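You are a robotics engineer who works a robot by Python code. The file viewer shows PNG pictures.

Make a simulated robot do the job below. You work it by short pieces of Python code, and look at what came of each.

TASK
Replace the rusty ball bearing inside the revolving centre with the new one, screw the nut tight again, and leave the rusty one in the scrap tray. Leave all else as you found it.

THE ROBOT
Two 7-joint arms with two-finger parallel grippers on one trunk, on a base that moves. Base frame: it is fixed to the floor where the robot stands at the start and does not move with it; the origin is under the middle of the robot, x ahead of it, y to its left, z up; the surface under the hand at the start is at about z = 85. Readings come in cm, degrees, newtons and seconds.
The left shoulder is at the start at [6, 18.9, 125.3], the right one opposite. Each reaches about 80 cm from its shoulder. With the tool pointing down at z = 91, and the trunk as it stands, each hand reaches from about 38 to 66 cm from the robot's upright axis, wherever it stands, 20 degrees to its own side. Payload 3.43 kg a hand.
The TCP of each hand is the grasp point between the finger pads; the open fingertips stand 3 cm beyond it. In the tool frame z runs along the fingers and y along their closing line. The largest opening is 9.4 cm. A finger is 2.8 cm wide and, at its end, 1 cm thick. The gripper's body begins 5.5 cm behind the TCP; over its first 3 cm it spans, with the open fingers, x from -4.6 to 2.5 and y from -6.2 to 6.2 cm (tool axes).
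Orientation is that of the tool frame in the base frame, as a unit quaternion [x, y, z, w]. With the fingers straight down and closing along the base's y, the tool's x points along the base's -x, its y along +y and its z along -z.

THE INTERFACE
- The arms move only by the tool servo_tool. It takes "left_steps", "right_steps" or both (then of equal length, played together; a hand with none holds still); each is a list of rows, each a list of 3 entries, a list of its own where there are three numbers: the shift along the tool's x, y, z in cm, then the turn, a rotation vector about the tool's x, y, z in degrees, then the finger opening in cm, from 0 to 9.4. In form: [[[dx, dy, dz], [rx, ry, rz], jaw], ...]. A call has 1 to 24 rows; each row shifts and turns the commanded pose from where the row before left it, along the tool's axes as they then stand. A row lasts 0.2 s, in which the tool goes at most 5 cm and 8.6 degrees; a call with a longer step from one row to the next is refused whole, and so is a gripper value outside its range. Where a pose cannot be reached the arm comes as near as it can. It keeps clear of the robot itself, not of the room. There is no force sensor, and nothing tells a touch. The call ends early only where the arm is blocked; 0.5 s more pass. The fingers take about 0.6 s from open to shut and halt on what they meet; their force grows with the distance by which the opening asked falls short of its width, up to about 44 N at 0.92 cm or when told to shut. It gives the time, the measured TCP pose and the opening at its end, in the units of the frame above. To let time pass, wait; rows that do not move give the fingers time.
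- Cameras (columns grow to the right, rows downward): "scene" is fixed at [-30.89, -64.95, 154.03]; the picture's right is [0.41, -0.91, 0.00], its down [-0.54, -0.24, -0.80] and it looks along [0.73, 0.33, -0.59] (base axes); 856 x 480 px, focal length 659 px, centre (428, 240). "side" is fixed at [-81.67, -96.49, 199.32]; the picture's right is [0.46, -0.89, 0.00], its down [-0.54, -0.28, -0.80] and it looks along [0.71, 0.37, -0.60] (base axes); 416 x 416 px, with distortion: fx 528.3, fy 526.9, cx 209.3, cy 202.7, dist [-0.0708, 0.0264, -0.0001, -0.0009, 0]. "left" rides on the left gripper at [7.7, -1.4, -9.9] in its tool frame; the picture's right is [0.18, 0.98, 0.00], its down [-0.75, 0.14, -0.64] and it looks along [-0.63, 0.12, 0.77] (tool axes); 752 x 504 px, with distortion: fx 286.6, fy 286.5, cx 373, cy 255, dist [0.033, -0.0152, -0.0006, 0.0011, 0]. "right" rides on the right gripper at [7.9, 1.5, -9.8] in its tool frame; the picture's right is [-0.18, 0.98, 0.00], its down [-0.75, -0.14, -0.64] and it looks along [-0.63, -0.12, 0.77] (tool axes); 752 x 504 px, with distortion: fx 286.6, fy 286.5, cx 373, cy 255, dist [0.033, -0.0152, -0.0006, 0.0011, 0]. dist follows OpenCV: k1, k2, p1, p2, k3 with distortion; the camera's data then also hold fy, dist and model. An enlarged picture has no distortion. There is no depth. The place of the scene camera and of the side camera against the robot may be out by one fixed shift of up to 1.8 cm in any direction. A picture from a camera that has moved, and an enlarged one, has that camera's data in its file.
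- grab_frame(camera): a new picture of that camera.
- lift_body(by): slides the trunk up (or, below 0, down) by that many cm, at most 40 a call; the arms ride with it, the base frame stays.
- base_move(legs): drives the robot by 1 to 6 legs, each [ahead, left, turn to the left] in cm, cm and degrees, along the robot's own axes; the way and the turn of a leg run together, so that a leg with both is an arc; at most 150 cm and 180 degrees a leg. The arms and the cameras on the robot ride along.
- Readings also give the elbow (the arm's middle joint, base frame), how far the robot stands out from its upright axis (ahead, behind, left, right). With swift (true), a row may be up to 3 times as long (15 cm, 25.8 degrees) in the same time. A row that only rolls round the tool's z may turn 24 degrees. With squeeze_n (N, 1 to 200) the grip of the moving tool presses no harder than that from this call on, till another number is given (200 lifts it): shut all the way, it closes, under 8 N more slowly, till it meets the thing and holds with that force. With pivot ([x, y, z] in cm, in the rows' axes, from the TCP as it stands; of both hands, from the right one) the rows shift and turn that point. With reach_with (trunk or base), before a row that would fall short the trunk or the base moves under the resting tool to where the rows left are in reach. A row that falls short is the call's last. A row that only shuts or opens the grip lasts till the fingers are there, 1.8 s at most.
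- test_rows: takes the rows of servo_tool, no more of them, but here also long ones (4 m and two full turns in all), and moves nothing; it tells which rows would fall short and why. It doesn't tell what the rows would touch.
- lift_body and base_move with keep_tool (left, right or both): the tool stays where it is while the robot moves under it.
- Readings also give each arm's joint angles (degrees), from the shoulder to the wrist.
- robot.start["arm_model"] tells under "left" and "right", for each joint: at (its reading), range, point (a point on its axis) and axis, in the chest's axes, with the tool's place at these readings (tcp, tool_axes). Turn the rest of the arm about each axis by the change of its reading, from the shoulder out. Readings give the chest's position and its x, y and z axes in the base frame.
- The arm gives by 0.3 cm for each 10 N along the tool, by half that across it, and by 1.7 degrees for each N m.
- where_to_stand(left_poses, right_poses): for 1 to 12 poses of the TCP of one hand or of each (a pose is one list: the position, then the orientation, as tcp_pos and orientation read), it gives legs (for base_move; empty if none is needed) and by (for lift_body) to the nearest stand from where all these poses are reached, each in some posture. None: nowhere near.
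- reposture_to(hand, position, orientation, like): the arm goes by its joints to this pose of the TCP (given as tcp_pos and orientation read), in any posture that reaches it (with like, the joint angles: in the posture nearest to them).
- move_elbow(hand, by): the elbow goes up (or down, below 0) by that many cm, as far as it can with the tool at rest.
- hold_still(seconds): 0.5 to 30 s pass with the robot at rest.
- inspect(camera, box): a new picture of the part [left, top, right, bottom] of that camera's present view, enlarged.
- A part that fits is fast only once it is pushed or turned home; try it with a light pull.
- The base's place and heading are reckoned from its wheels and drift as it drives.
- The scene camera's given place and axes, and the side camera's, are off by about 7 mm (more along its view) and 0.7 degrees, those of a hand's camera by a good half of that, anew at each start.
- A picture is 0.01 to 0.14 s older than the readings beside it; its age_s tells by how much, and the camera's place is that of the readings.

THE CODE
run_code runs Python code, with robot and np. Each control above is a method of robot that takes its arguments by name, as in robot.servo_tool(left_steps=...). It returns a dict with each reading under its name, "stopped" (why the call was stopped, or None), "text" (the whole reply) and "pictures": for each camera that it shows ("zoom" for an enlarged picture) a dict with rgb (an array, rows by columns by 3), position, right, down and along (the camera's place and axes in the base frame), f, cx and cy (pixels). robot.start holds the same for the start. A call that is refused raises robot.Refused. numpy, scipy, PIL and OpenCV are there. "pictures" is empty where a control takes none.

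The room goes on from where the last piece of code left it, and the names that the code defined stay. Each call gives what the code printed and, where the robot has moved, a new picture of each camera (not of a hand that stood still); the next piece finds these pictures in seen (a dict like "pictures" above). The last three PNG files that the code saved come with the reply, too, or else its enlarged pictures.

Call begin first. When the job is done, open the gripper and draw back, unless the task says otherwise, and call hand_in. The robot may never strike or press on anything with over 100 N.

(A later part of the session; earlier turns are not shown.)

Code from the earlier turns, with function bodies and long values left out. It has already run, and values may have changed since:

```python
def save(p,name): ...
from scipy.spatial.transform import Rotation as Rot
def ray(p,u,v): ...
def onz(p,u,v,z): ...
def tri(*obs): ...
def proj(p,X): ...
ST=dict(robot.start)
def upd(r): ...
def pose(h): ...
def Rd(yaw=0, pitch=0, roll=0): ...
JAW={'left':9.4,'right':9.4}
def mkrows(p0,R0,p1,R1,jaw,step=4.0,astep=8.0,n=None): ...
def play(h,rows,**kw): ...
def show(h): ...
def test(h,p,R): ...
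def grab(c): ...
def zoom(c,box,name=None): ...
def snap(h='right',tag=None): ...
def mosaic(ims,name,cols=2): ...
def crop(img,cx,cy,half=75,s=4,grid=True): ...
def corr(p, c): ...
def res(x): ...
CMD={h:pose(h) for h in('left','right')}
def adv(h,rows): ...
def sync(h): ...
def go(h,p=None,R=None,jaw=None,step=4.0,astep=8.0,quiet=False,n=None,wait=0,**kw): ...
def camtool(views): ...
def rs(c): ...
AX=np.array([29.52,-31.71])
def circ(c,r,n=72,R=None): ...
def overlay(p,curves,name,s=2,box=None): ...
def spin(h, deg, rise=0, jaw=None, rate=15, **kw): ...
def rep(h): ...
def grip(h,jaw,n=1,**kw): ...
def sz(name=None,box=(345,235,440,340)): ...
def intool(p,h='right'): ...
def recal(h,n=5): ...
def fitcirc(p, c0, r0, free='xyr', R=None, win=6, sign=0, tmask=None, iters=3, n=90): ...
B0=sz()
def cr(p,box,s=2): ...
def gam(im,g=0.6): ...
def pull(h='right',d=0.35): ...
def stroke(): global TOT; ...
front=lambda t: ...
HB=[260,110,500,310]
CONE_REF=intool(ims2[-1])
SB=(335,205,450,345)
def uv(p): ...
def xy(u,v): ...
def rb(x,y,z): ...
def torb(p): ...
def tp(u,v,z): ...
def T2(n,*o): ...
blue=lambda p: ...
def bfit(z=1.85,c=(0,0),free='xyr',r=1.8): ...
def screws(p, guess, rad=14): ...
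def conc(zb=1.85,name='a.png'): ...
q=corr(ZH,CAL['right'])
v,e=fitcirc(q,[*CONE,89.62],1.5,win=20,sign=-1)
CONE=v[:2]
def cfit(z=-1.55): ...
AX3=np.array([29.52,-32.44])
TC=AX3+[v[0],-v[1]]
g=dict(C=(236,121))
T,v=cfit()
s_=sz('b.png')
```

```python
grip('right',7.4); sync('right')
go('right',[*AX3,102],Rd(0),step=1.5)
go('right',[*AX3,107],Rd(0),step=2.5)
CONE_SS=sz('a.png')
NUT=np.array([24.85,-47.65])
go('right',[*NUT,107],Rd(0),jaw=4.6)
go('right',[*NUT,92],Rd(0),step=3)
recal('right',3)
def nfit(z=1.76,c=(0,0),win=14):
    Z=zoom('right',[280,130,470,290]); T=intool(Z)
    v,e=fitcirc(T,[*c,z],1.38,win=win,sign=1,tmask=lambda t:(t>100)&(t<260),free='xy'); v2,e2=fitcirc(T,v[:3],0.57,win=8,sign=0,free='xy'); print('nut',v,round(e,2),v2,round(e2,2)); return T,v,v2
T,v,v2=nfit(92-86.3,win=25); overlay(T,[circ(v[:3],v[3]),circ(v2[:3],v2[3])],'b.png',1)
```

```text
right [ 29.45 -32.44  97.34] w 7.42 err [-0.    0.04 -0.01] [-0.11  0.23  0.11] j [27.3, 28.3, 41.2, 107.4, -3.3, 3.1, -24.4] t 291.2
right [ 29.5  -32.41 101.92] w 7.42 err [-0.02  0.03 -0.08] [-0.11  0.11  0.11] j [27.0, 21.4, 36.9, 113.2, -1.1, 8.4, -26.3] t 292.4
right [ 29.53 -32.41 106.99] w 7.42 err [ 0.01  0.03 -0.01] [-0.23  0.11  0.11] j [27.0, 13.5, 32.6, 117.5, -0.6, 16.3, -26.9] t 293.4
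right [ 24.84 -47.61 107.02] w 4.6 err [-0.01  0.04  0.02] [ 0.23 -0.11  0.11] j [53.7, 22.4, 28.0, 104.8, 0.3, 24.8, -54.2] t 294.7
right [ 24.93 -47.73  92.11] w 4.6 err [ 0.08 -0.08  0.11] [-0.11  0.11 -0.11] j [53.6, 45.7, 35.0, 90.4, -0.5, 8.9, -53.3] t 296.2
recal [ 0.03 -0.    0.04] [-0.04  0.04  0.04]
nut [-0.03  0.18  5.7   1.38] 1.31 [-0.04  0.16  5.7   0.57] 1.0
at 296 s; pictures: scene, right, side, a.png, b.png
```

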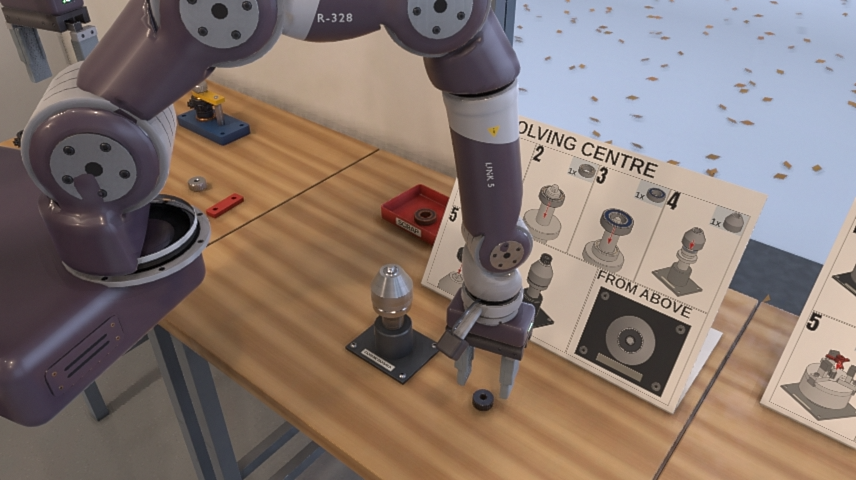

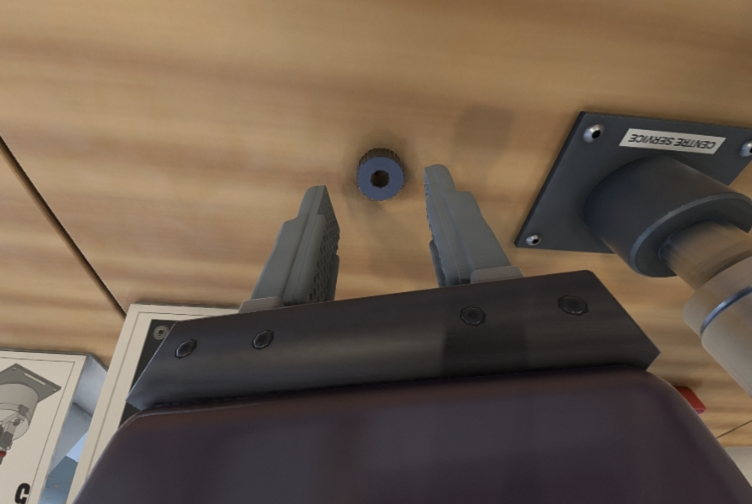

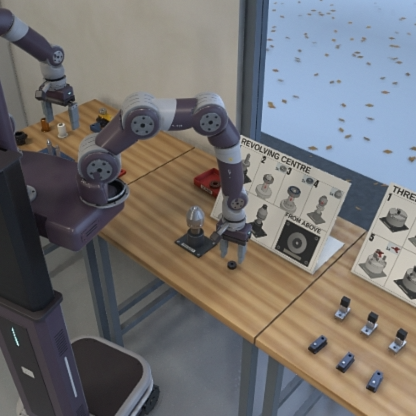

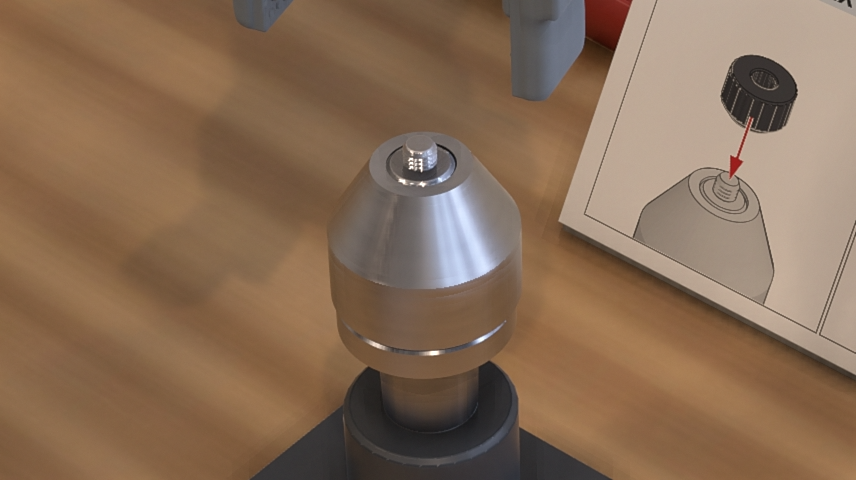

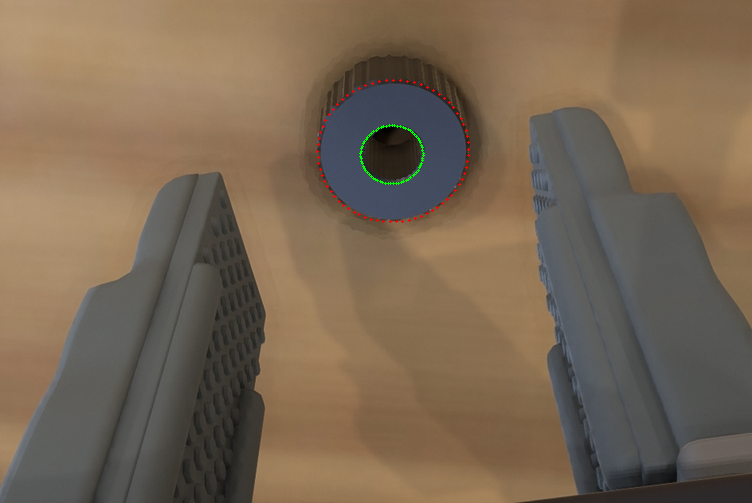

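```python
NUT=CMD['right'][0][:2]+[0.03,0.12]
go('right',[*NUT,89],Rd(0),step=1.5)
go('right',[*NUT,88.08],Rd(0),step=0.5)
T,v,v2=nfit(1.76); overlay(T,[circ(v[:3],v[3]),circ(v2[:3],v2[3])],'b.png',1)
```

```text
right [ 24.92 -47.73  89.01] w 4.6 err [ 0.01 -0.2   0.01] [-0.11  0.11 -0.11] j [53.5, 51.2, 35.6, 86.3, -0.6, 6.8, -53.1] t 297.1
right [ 24.99 -47.64  88.16] w 4.6 err [ 0.08 -0.11  0.08] [-0.11  0.11 -0.11] j [53.4, 52.9, 35.6, 85.0, -0.7, 6.4, -53.0] t 297.7
nut [-0.25  0.06  1.76  1.38] 2.96 [-0.06  0.02  1.76  0.57] 0.72
at 298 s; pictures: scene, right, side, b.png
```

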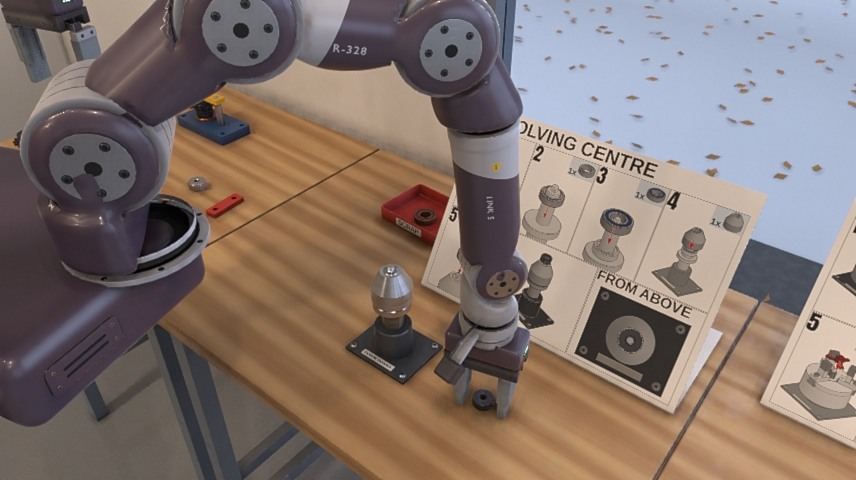

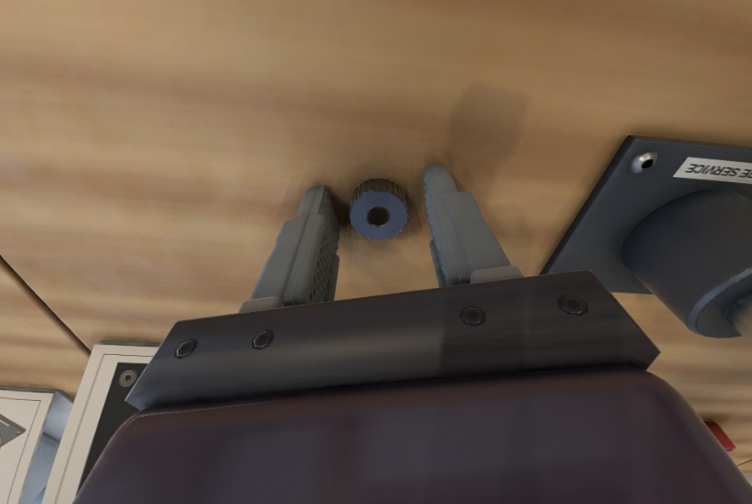

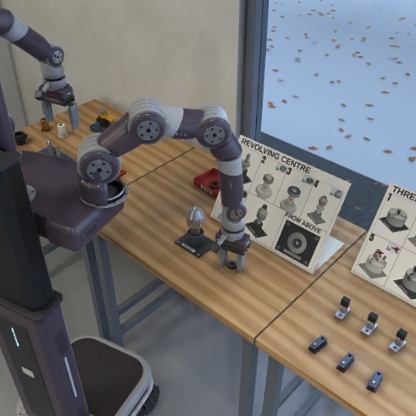

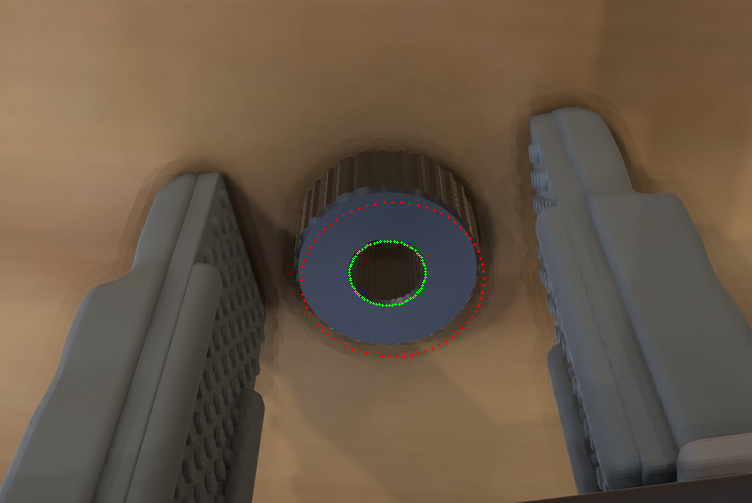

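```python
def nfit(z=1.76,c=(0,0),win=9):
    Z=zoom('right',[280,130,470,290]); T=intool(Z)
    v2,e2=fitcirc(T,[*c,z],0.57,win=win,sign=0,free='xy'); print('nut',v2,round(e2,2)); return T,v2
grip('right',0,squeeze_n=20); T,v=nfit()
go('right',[*NUT,89],Rd(0),step=0.5); T,v=nfit()
upd(robot.hold_still(seconds=1.5)); T,v=nfit()
go('right',[*NUT,106],Rd(0),step=2); T,v=nfit()
assert ST['right_gripper_width']>2.4
go('right',[*AX3,106],Rd(0),step=2)
spin('right',60,rate=10); spin('right',60,rate=10)
recal('right',3)
go('right',[*AX3,106],Rd(120))
T,v=nfit()
z=ST['right_tcp_pos'][2]
vc,e=fitcirc(T,[0,0,z-99.32],1.5,win=14,sign=0,free='xy',tmask=lambda t:(t<75)|(t>285)); print(vc,e)
overlay(T,[circ(v[:3],v[3]),circ(vc[:3],vc[3]),circ([*v[:2],z-100.1],0.4)],'a.png',2)
```

```text
right [ 24.81 -47.63  88.05] w 2.65 err [-0.1  -0.1  -0.03] [ 0.11 -0.11  0.  ] j [53.8, 53.0, 35.4, 85.3, 1.9, 6.2, -55.9] t 299.3
nut [-0.12  0.    1.76  0.57] 0.82
right [ 24.96 -47.59  89.07] w 2.65 err [ 0.05 -0.06  0.07] [ 0.11 -0.11  0.  ] j [53.6, 51.2, 35.4, 86.6, 1.6, 6.6, -55.5] t 300.2
nut [-0.12  0.    1.76  0.57] 0.98
nut [-0.12  0.    1.76  0.57] 1.01
right [ 24.81 -47.54 106.17] w 2.65 err [-0.1  -0.01  0.17] [ 0.11 -0.11  0.  ] j [53.7, 23.3, 29.2, 103.9, 0.5, 23.5, -54.3] t 304.0
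nut [-0.15  0.03  1.76  0.57] 0.8
right [ 29.4  -32.37 106.07] w 2.65 err [-0.12  0.07  0.07] [ 0.11 -0.11  0.  ] j [27.3, 14.3, 34.4, 116.5, 0.4, 14.6, -27.9] t 306.1
right [ 29.48 -32.52 106.11] w 2.65 err [-0.04 -0.08  0.11] [-0.1  -0.06 -0.1 ] j [27.2, 14.2, 34.6, 116.2, -0.2, 14.8, -87.1] t 308.0
right [ 29.46 -32.46 105.9 ] w 2.65 err [-0.06 -0.02 -0.1 ] [-0.21 -0.14 -0.  ] j [27.0, 14.4, 34.6, 116.1, -0.8, 14.7, -146.4] t 309.5
recal [-0.07 -0.01  0.03] [-0.07 -0.1  -0.03]
right [ 29.52 -32.43 106.09] w 2.65 err [0.   0.01 0.09] [-0.26  0.02 -0.26] j [27.0, 14.5, 34.5, 116.0, -0.7, 14.8, -146.4] t 310.0
nut [-0.09  0.03  1.76  0.57] 1.9
[0.06 0.04 6.77 1.5 ] 0.20186512778300839
at 310 s; pictures: scene, right, side, a.png
```

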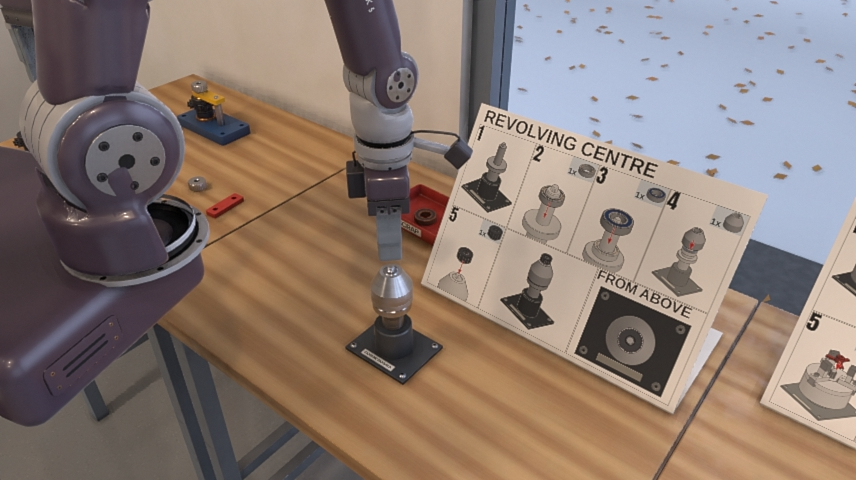

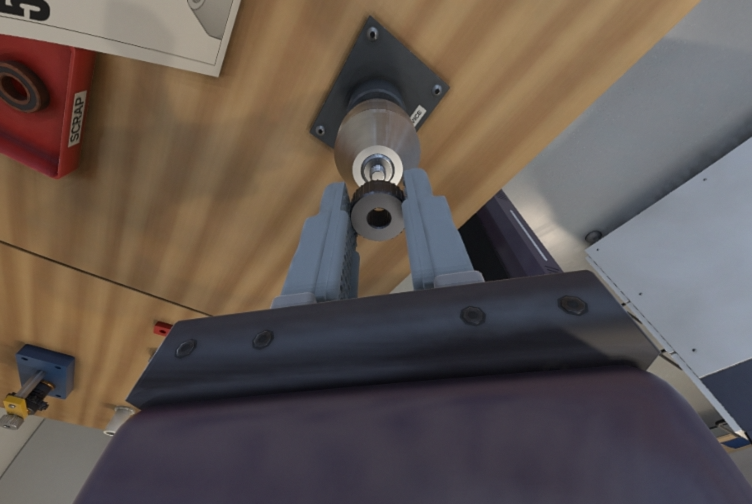

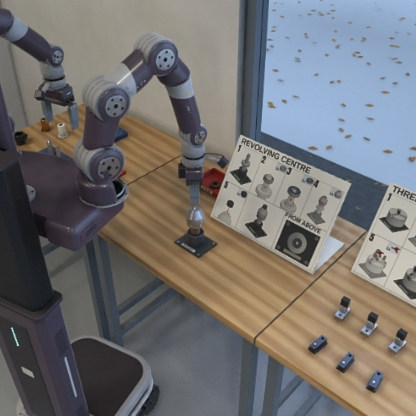

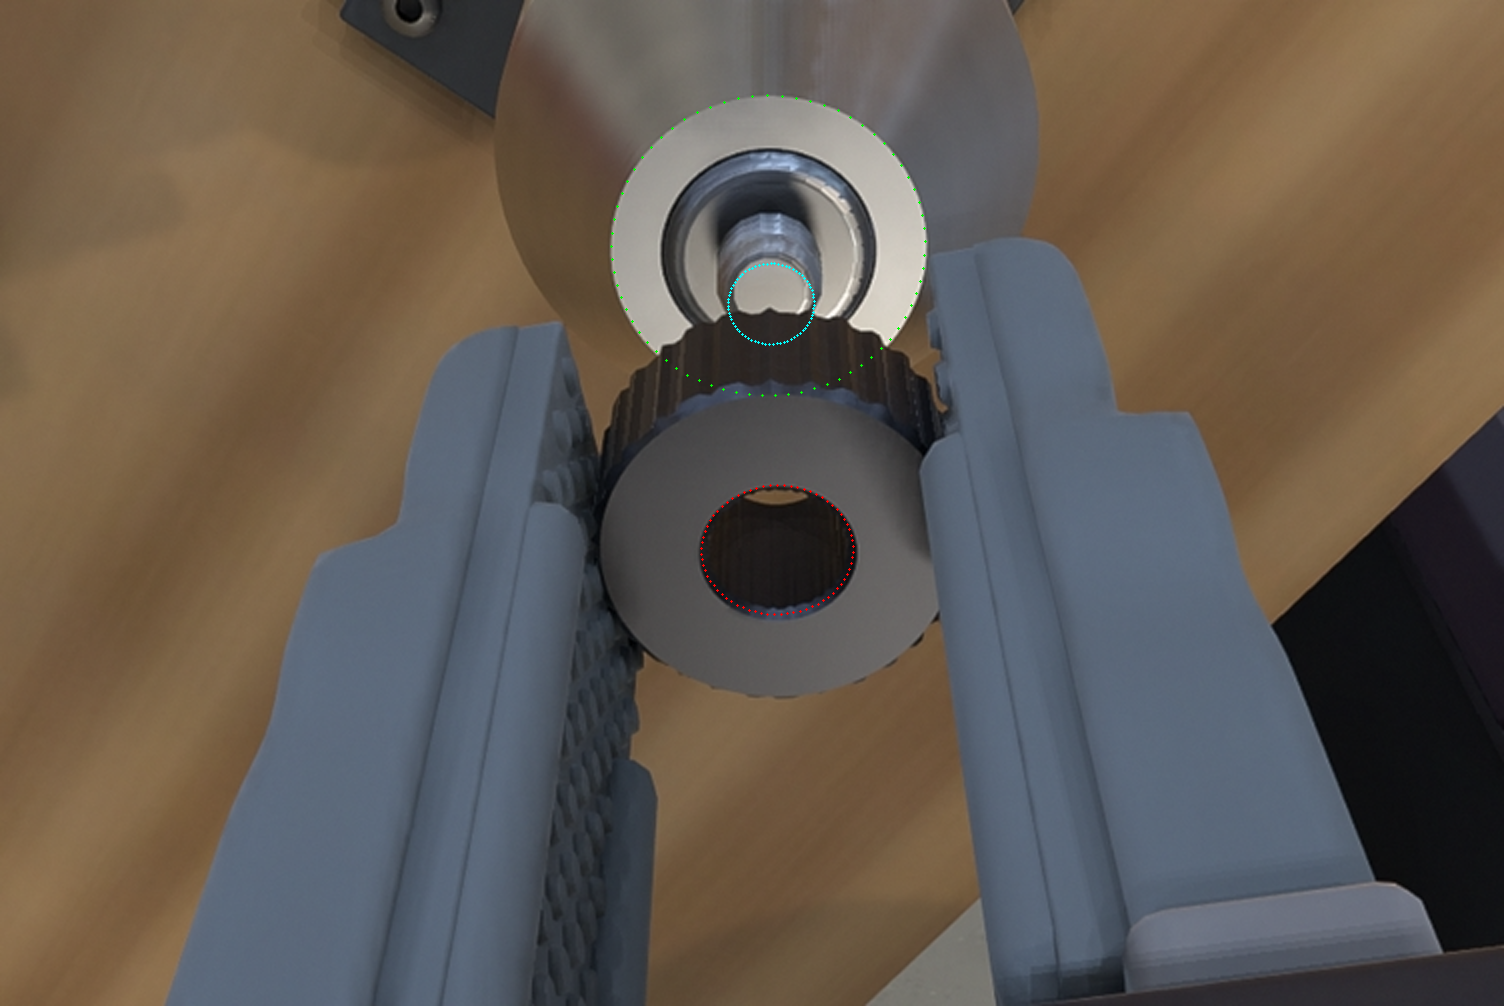

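```python
p,R=CMD['right']; q=p+R.apply([0.12,0.01,0])
for z in (104.6,104.0):
    q[2]=z; go('right',q,step=0.5)
T,v=nfit(); z=ST['right_tcp_pos'][2]
vc,e=fitcirc(T,[0,0,z-99.32],1.5,win=14,sign=0,free='xy',tmask=lambda t:(t<70)|(t>290)); print(vc,e)
overlay(T,[circ(v[:3],v[3]),circ(vc[:3],vc[3])],'a.png',1)
for z in (103.7,103.45,103.25,103.05):
    q[2]=z; go('right',q,step=0.25)
    if ST['right_tcp_pos'][2]-z>0.22: print('stop'); break
T,v=nfit(); z=ST['right_tcp_pos'][2]
vc,e=fitcirc(T,[0,0,z-99.32],1.5,win=14,sign=0,free='xy',tmask=lambda t:(t<60)|(t>300)); print(vc,e)
overlay(T,[circ(v[:3],v[3]),circ(vc[:3],vc[3])],'b.png',2)
```

```text
right [ 29.68 -32.43 104.55] w 2.65 err [ 0.11  0.12 -0.05] [-0.26  0.02 -0.26] j [27.1, 16.8, 35.7, 114.6, -0.8, 12.8, -146.3] t 311.0
right [ 29.61 -32.53 104.15] w 2.65 err [0.04 0.02 0.15] [-0.26  0.02 -0.26] j [27.1, 17.6, 36.2, 114.2, -0.9, 11.9, -146.2] t 311.6
nut [-0.12  0.    1.76  0.57] 1.75
[-0.09  0.1   4.83  1.5 ] 0.19049806111129408
right [ 29.66 -32.6  103.6 ] w 2.65 err [ 0.09 -0.05 -0.1 ] [-0.26  0.02 -0.26] j [27.2, 18.1, 36.4, 113.8, -0.9, 11.6, -146.3] t 312.3
right [ 29.79 -32.53 103.48] w 2.65 err [0.22 0.02 0.03] [-0.26  0.02 -0.26] j [27.2, 18.5, 36.6, 113.6, -0.9, 11.0, -146.3] t 312.8
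right [ 29.66 -32.45 103.3 ] w 2.66 err [0.09 0.1  0.05] [-0.26  0.02 -0.26] j [27.1, 18.9, 36.8, 113.4, -0.7, 10.7, -146.4] t 313.4
right [ 29.66 -32.44 103.3 ] w 2.65 err [0.09 0.11 0.25] [-0.26  0.02 -0.26] j [27.1, 19.0, 36.8, 113.4, -1.1, 10.7, -145.9] t 313.8
stop
nut [-0.12  0.06  1.76  0.57] 1.76
[-0.04  0.04  3.98  1.5 ] 0.036792774374869885
at 314 s; pictures: scene, right, side, a.png, b.png
```

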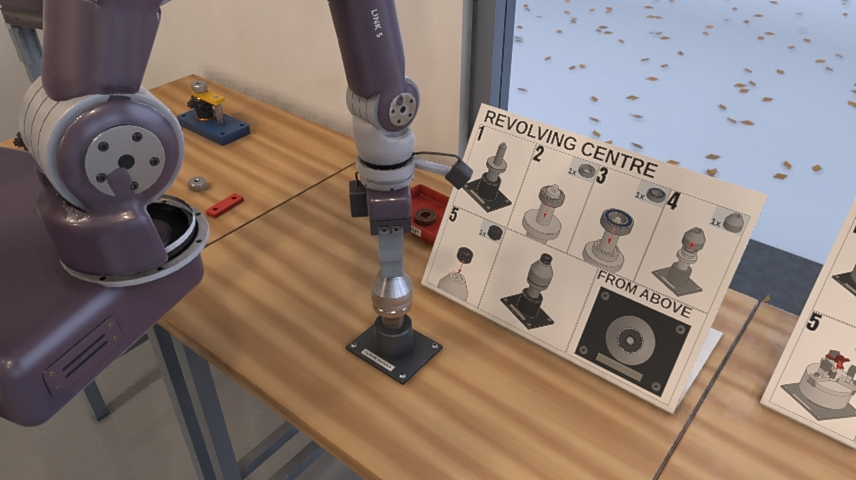

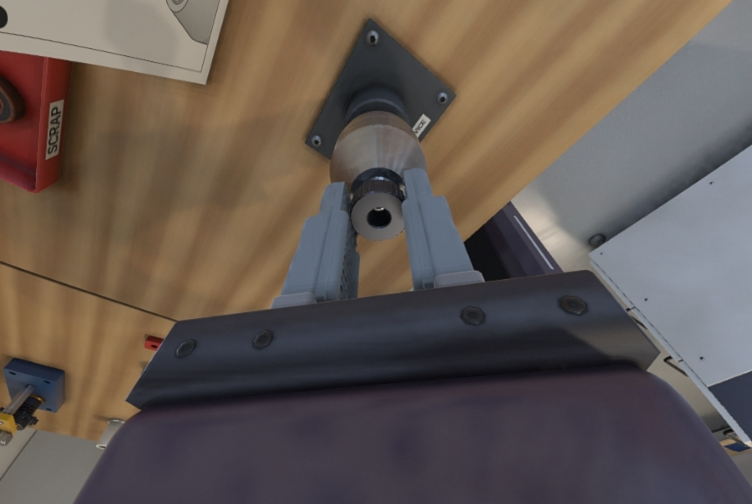

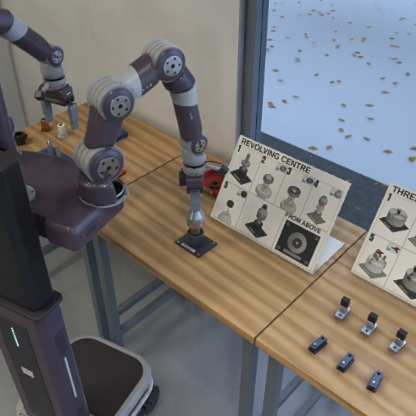

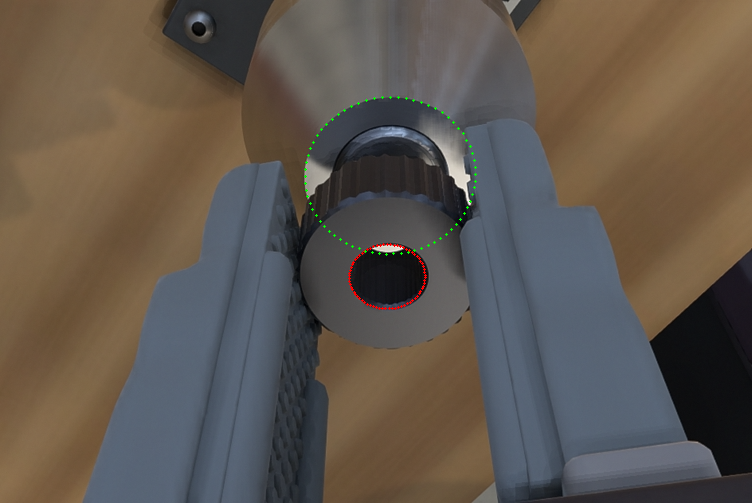

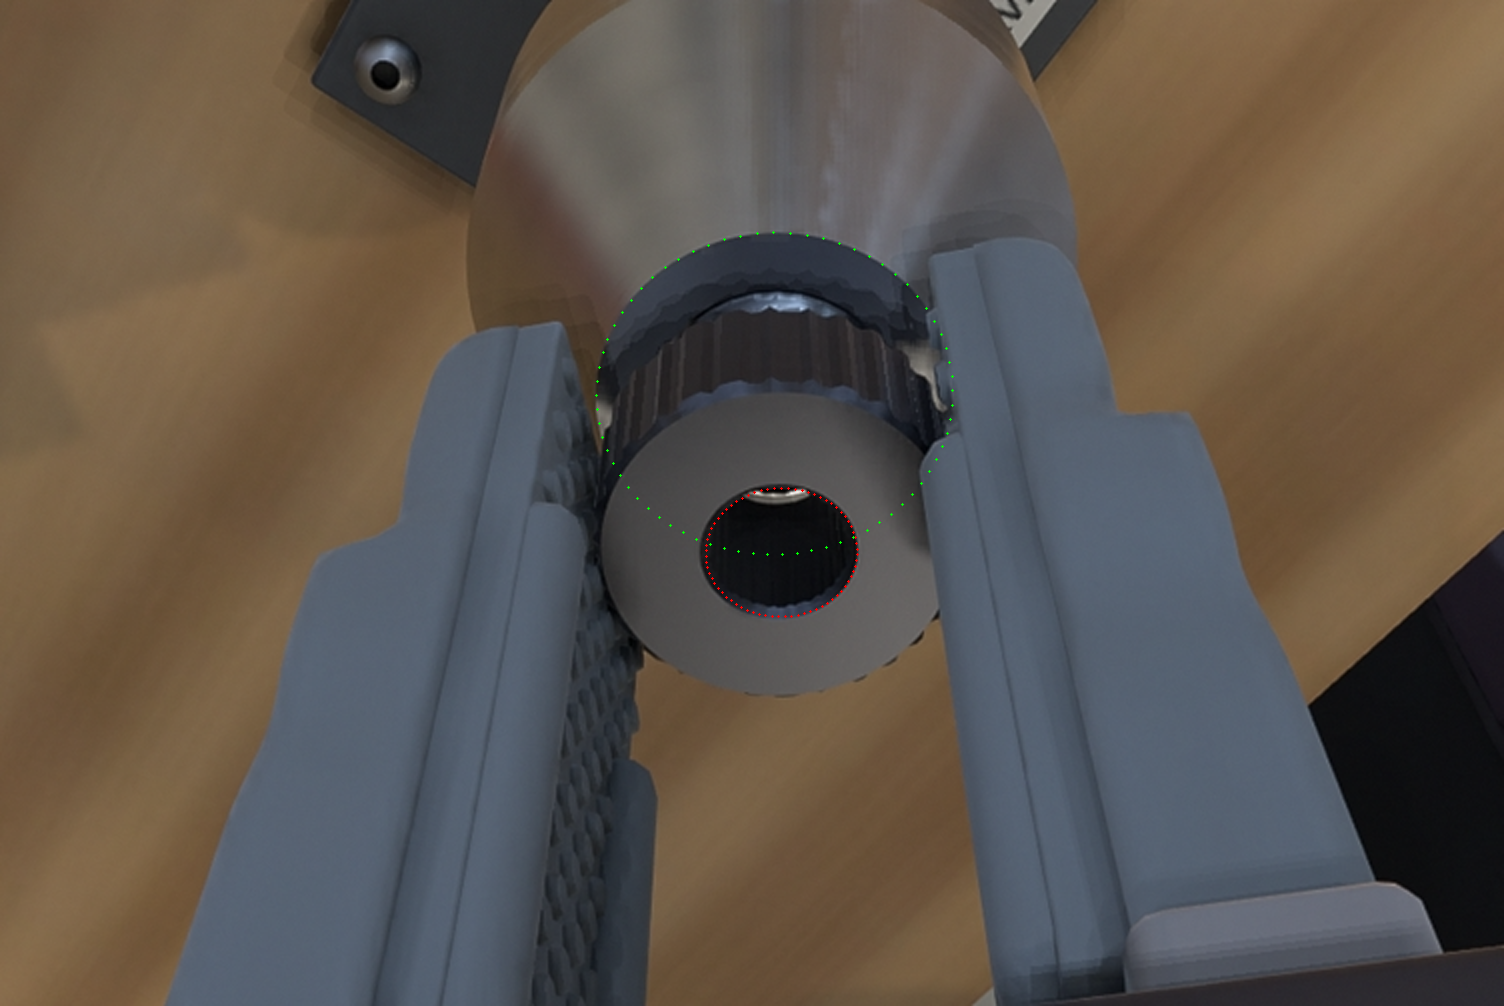

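```python
def screw(deg,down,piv=(0,0),rate=8.3):
    n=int(np.ceil(abs(deg)/rate)); a=deg/n
    Rz=Rot.from_euler('z',a,degrees=True); c=np.array([*piv,0.]); d=c-Rz.apply(c); d[2]=down/n
    rows=[[[float(x) for x in d],[0,0,float(a)],float(JAW['right'])] for _ in range(n)]
    r=play('right',rows); adv('right',rows); rep('right'); return r
a0=zoom('right',[280,130,470,290])
r=screw(120,0.05,(-0.08,0.02)); a1=zoom('right',[280,130,470,290]); s1=sz()
if not r.get('stopped'):
    r=screw(180,0.075,(-0.08,0.02)); a2=zoom('right',[280,130,470,290]); s2=sz()
mosaic([gam(cr(x,[260,90,510,350])) for x in(a0,a1,a2)]+[gam(cr(x,[300,30,550,290])) for x in (B0,s1,s2)],'a.png',3)
```

```text
right [ 29.5  -32.52 103.15] w 2.65 err [ 0.07 -0.01  0.15] [-0.11 -0.23  0.11] j [27.2, 19.1, 36.9, 113.6, -0.3, 10.2, -27.3] t 317.1
right [ 29.72 -32.44 103.09] w 2.65 err [0.13 0.03 0.16] [0.11 0.11 0.  ] j [27.1, 19.6, 36.9, 113.1, -0.3, 10.5, 153.0] t 321.9
at 322 s; pictures: scene, right, side, a.png
```

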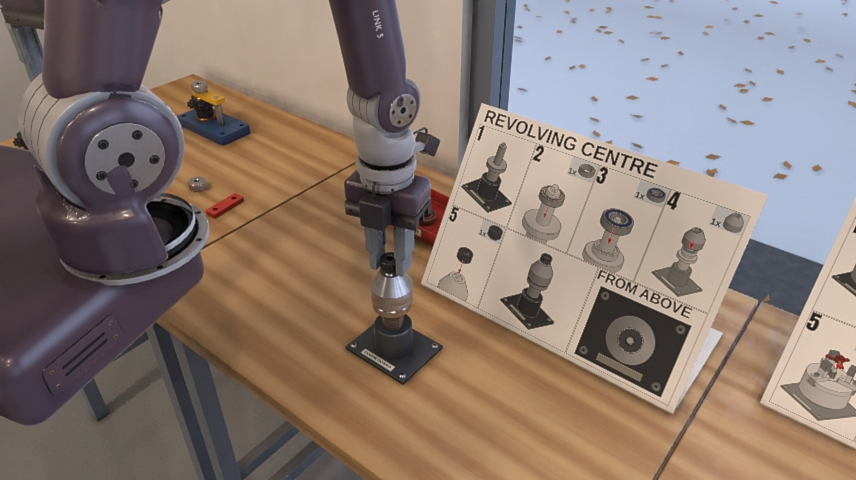

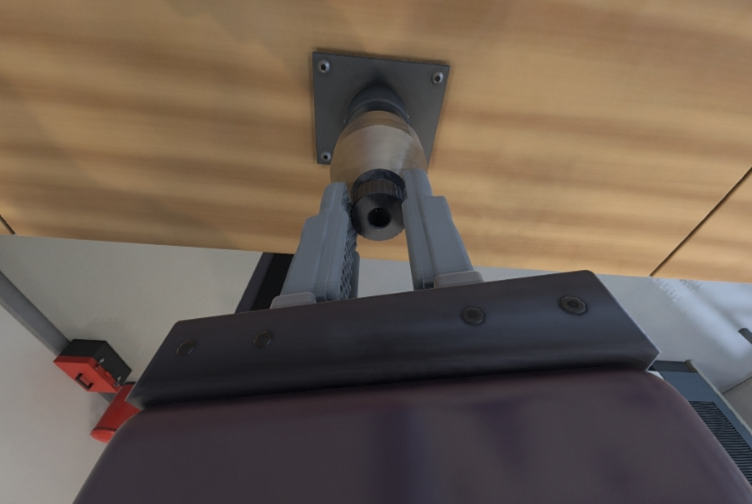

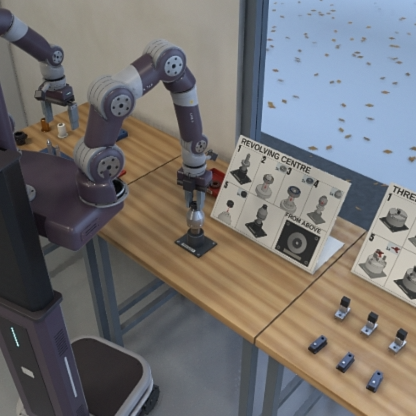

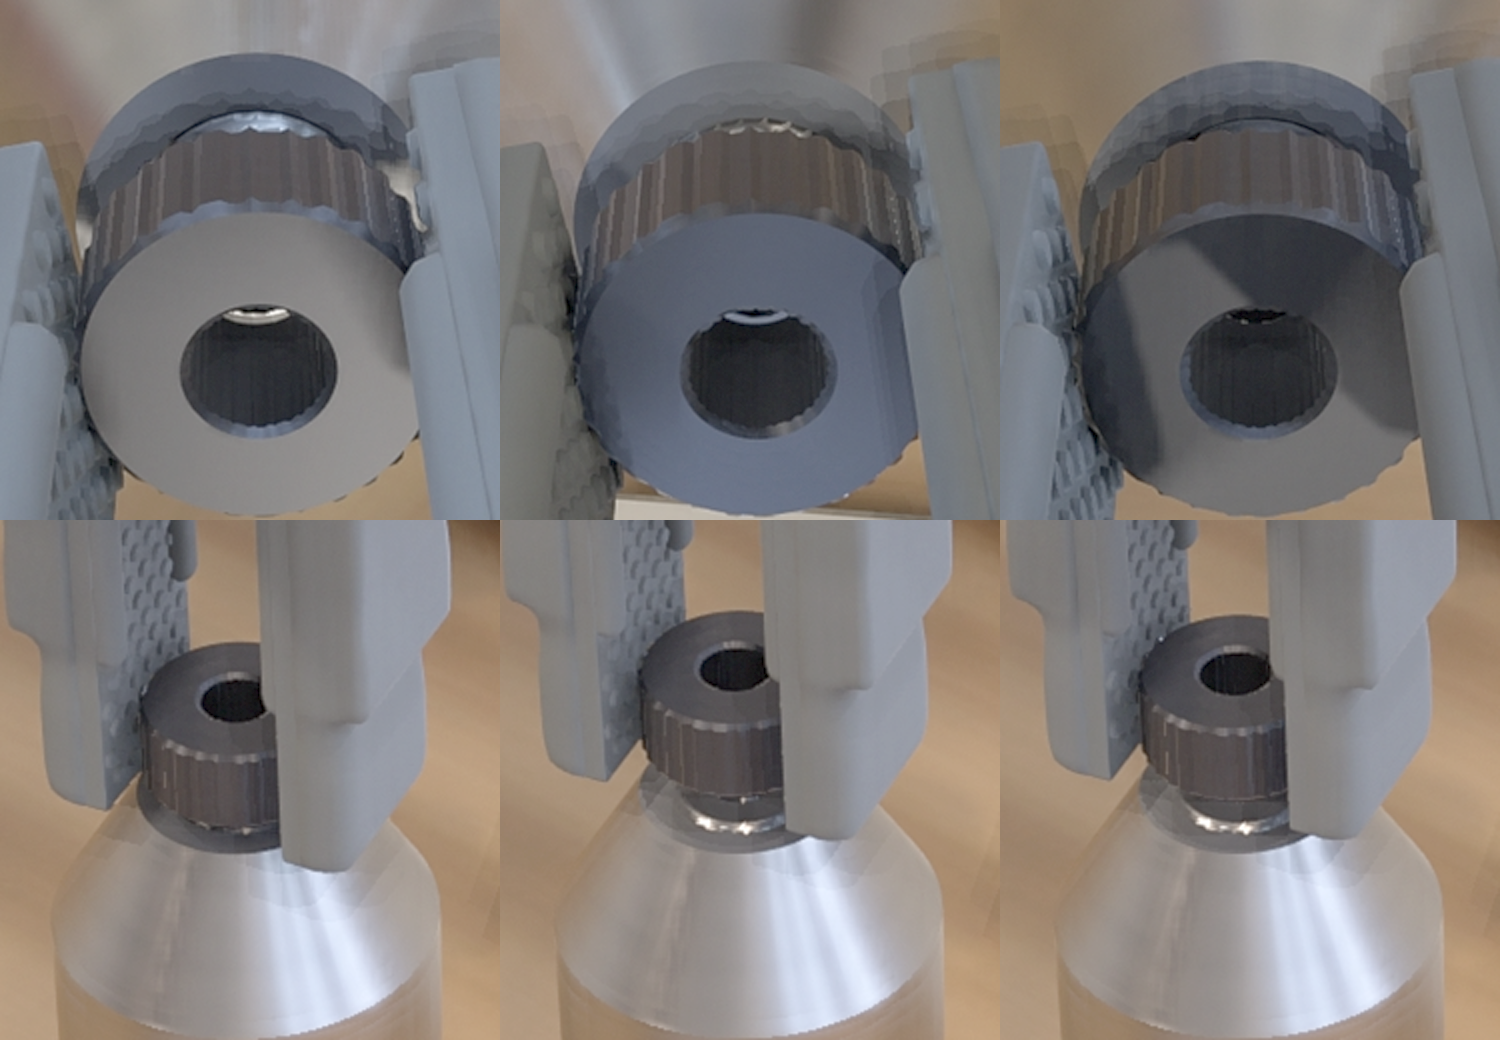

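```python
AX4=np.array([29.57,-32.45])
def nuth(S_):
    best=None
    for z0 in (100.95,101.2,101.45):
        v,e=fitcirc(S_,[*AX,z0],1.33,free='z',win=5,sign=1,tmask=lambda t:(t>15)&(t<70),n=180)
        if best is None or e<best[1]: best=(v[2],e)
    return round(best[0],3),round(best[1],2)
H0=nuth(B0)[0]; print(nuth(B0),nuth(s1),nuth(s2))
IN=300
def regrip(h,sq):
    grip('right',4.4)
    p,R=CMD['right']; yaw_now=-(ST['right_joint angles'][6]+ST['right_joint angles'][0])
    d=120-yaw_now; spin('right',d/2,rate=20); spin('right',d/2,rate=20)
    recal('right',3)
    go('right',[*AX4,102.7+h],Rd(120))
    grip('right',0,squeeze_n=sq); nfit()
h=nuth(s2)[0]-H0; ims=[]
for k in range(2):
    regrip(h,30)
    r=screw(150,0.065)
    if not r.get('stopped'): r=screw(150,0.065)
    IN+=300; S_=sz(); h=nuth(S_)[0]-H0; print('height above home',h,nuth(S_)); ims.append(S_)
    if r.get('stopped'): break
mosaic([gam(cr(x,[300,30,550,290])) for x in [B0]+ims],'a.png',3)
```

```text
(np.float64(100.941), 0.03) (np.float64(101.489), 0.18) (np.float64(101.415), 0.23)
right [ 29.83 -32.38 102.96] w 4.34 err [0.24 0.09 0.03] [ 0.    0.23 -0.11] j [27.0, 19.7, 37.0, 113.0, -0.2, 10.5, 153.1] t 322.4
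right [ 29.7  -32.38 103.02] w 4.34 err [0.11 0.09 0.09] [-0.11  0.03  0.29] j [27.1, 19.5, 37.3, 112.9, -0.6, 10.3, 3.0] t 324.7
right [ 29.76 -32.51 103.  ] w 4.34 err [ 0.17 -0.04  0.07] [0.16 0.04 0.31] j [27.1, 19.6, 37.3, 112.6, 0.4, 10.5, -148.2] t 326.7
recal [0.17 0.05 0.07] [0.02 0.1  0.16]
right [ 29.59 -32.58 103.23] w 4.34 err [ 0.02 -0.13  0.06] [ 0.06  0.1  -0.  ] j [27.4, 19.0, 37.3, 113.1, 0.6, 10.6, -148.3] t 327.2
right [ 29.55 -32.58 103.1 ] w 2.66 err [-0.02 -0.13 -0.07] [-0.37 -0.18  0.16] j [27.1, 18.9, 37.4, 113.3, -1.2, 10.1, -146.2] t 328.3
nut [0.06 0.04 1.76 0.57] 1.27
right [ 29.56 -32.53 103.24] w 2.66 err [-0.01 -0.08  0.13] [-0.2  -0.3   0.09] j [27.4, 18.5, 38.1, 113.1, 0.0, 9.9, 2.3] t 332.4
right [ 29.53 -32.58 103.08] w 2.66 err [-0.04 -0.13  0.04] [0.11 0.11 0.34] j [27.4, 18.2, 38.8, 112.4, 0.0, 10.5, 152.2] t 337.1
height above home 0.347999999999999 (np.float64(101.289), 0.01)
right [ 29.41 -32.52 103.26] w 4.43 err [-0.16 -0.07  0.22] [0.11 0.11 0.34] j [27.3, 18.2, 38.7, 112.4, -0.1, 10.8, 152.3] t 338.2
right [ 29.53 -32.49 103.13] w 4.43 err [-0.04 -0.04  0.09] [-0.03 -0.11  0.29] j [27.4, 18.6, 38.1, 112.7, 0.5, 10.4, 1.8] t 340.2
right [ 29.44 -32.44 103.15] w 4.43 err [-0.13  0.01  0.11] [-0.  -0.   0.4] j [27.4, 18.1, 38.8, 112.4, -0.1, 10.7, -147.5] t 342.2
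recal [-0.11 -0.03  0.14] [0.03 0.   0.35]
right [ 29.65 -32.5  103.09] w 4.43 err [ 0.08 -0.05  0.04] [ 0.06  0.1  -0.26] j [27.2, 18.5, 38.8, 111.9, 0.0, 10.7, -147.1] t 342.7
right [ 29.68 -32.49 103.06] w 2.64 err [ 0.11 -0.04  0.01] [-0.11 -0.2  -0.26] j [27.2, 18.4, 38.7, 112.2, -0.7, 10.4, -146.4] t 344.1
nut [-0.    0.05  1.76  0.57] 1.13
right [ 29.59 -32.4  103.06] w 2.64 err [0.02 0.05 0.08] [ 0.14  0.08 -0.13] j [27.3, 19.0, 38.1, 112.5, 0.4, 10.4, 2.3] t 348.3
right [ 29.59 -32.5  102.91] w 2.64 err [ 0.02 -0.05 -0.01] [ 0.23 -0.11 -0.  ] j [27.3, 19.4, 37.5, 113.0, 0.6, 10.1, 152.0] t 352.9
height above home 0.22499999999999432 (np.float64(101.166), 0.22)
at 353 s; pictures: scene, side, a.png
```

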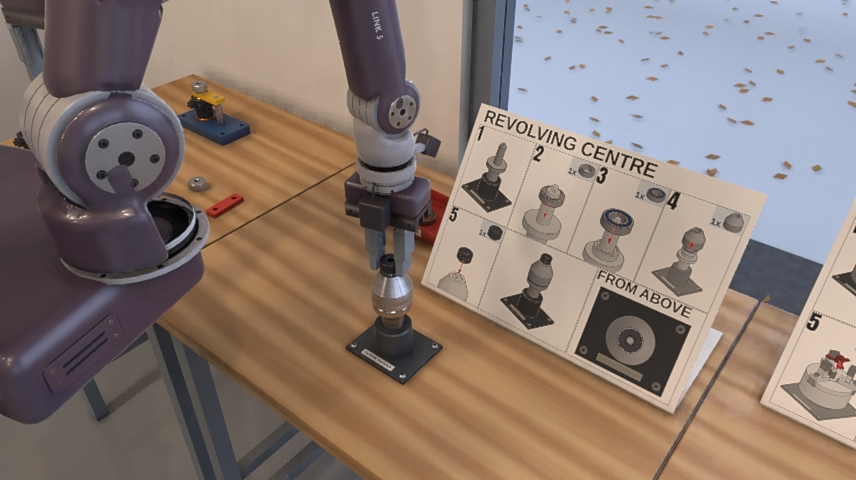

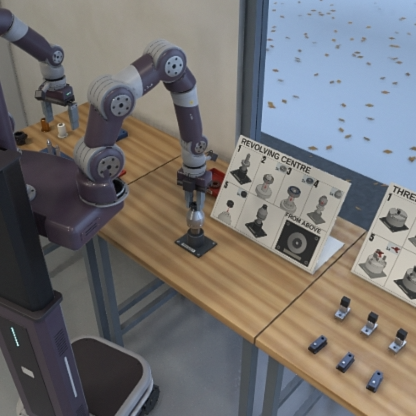

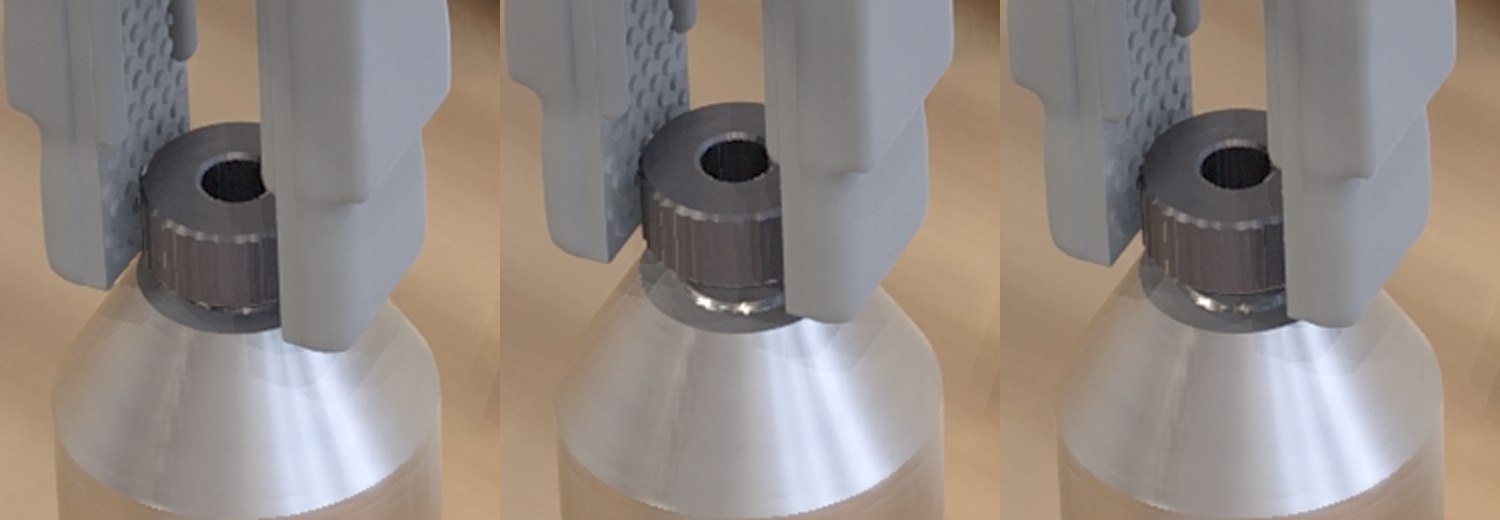

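```python
regrip(h,30)
r=screw(150,0.065); r=screw(150,0.065); IN+=300
S_=sz(); h=nuth(S_)[0]-H0; print('height above home',h)
regrip(h-0.05,200)
r=screw(120,0.05); S_=sz(); print('height above home',nuth(S_)[0]-H0)
ims=[zoom('right',[280,130,470,290])]
r=screw(80,0.035); ims.append(zoom('right',[280,130,470,290]))
mosaic([gam(cr(x,[260,90,510,350],3)) for x in ims],'a.png',2)
```

```text
right [ 29.57 -32.38 103.06] w 4.45 err [0.   0.07 0.14] [ 0.23  0.   -0.  ] j [27.2, 19.4, 37.3, 112.9, 0.6, 10.4, 152.1] t 354.1
right [ 29.58 -32.49 102.99] w 4.45 err [ 0.01 -0.04  0.07] [-0.12 -0.44  0.22] j [27.4, 18.6, 38.4, 112.8, 0.5, 9.7, 2.1] t 356.1
right [ 29.62 -32.48 102.93] w 4.45 err [ 0.05 -0.03  0.01] [0.16 0.04 0.34] j [27.2, 19.0, 38.1, 112.5, -0.1, 10.5, -146.9] t 358.1
recal [0.02 0.   0.08] [ 0.09 -0.13  0.19]
right [ 29.55 -32.39 103.02] w 4.45 err [-0.02  0.06  0.09] [ 0.06  0.1  -0.1 ] j [27.1, 19.2, 38.1, 112.4, -0.1, 10.4, -147.2] t 358.6
right [ 29.5  -32.36 103.06] w 2.66 err [-0.07  0.09  0.14] [-0.1   0.06 -0.16] j [27.2, 19.0, 38.1, 112.6, -0.7, 10.2, -146.7] t 359.6
nut [0.13 0.05 1.76 0.57] 1.13
right [ 29.64 -32.56 103.07] w 2.66 err [ 0.07 -0.11  0.21] [-0.08  0.14 -0.02] j [27.2, 18.2, 39.7, 111.3, -0.3, 10.9, 2.9] t 363.9
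right [ 29.49 -32.41 102.87] w 2.66 err [-0.08  0.04  0.08] [-0.    0.23  0.11] j [27.1, 17.5, 40.9, 110.6, -0.6, 11.1, 153.3] t 368.1
height above home 0.09799999999999898
right [ 29.52 -32.39 102.96] w 4.45 err [-0.05  0.06  0.17] [-0.    0.23 -0.  ] j [27.1, 17.4, 40.7, 110.6, -0.7, 11.4, 153.4] t 368.6
right [ 29.53 -32.39 102.99] w 4.45 err [-0.04  0.06  0.2 ] [-0.22  0.06  0.32] j [26.9, 17.3, 40.8, 110.7, -1.3, 11.3, 3.6] t 370.6
right [ 29.54 -32.52 103.04] w 4.45 err [-0.03 -0.07  0.25] [-0.31 -0.09  0.17] j [27.1, 18.4, 39.0, 112.3, -1.3, 10.1, -146.8] t 372.8
recal [-0.04  0.02  0.2 ] [-0.18  0.07  0.16]
right [ 29.62 -32.63 102.63] w 4.45 err [ 0.05 -0.18 -0.12] [ 0.17  0.3  -0.16] j [27.2, 19.2, 38.9, 111.6, 0.4, 10.5, -147.7] t 373.3
right [ 29.57 -32.62 102.64] w 2.63 err [ 0.   -0.17 -0.11] [ 0.06  0.1  -0.1 ] j [27.1, 19.1, 38.9, 111.8, -0.8, 10.2, -146.4] t 374.1
nut [-0.01  0.04  1.76  0.57] 1.5
right [ 29.58 -32.63 102.6 ] w 2.63 err [ 0.01 -0.18 -0.1 ] [ 0.    0.11 -0.11] j [27.1, 19.2, 38.9, 111.7, -0.1, 10.1, -27.2] t 377.7
height above home 0.05299999999999727
right [ 29.48 -32.37 102.66] w 2.63 err [-0.09  0.08 -0.  ] [-0.    0.   -0.18] j [27.3, 20.5, 38.7, 111.6, 0.1, 9.2, 52.6] t 380.0
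at 380 s; pictures: scene, right, side, a.png
```

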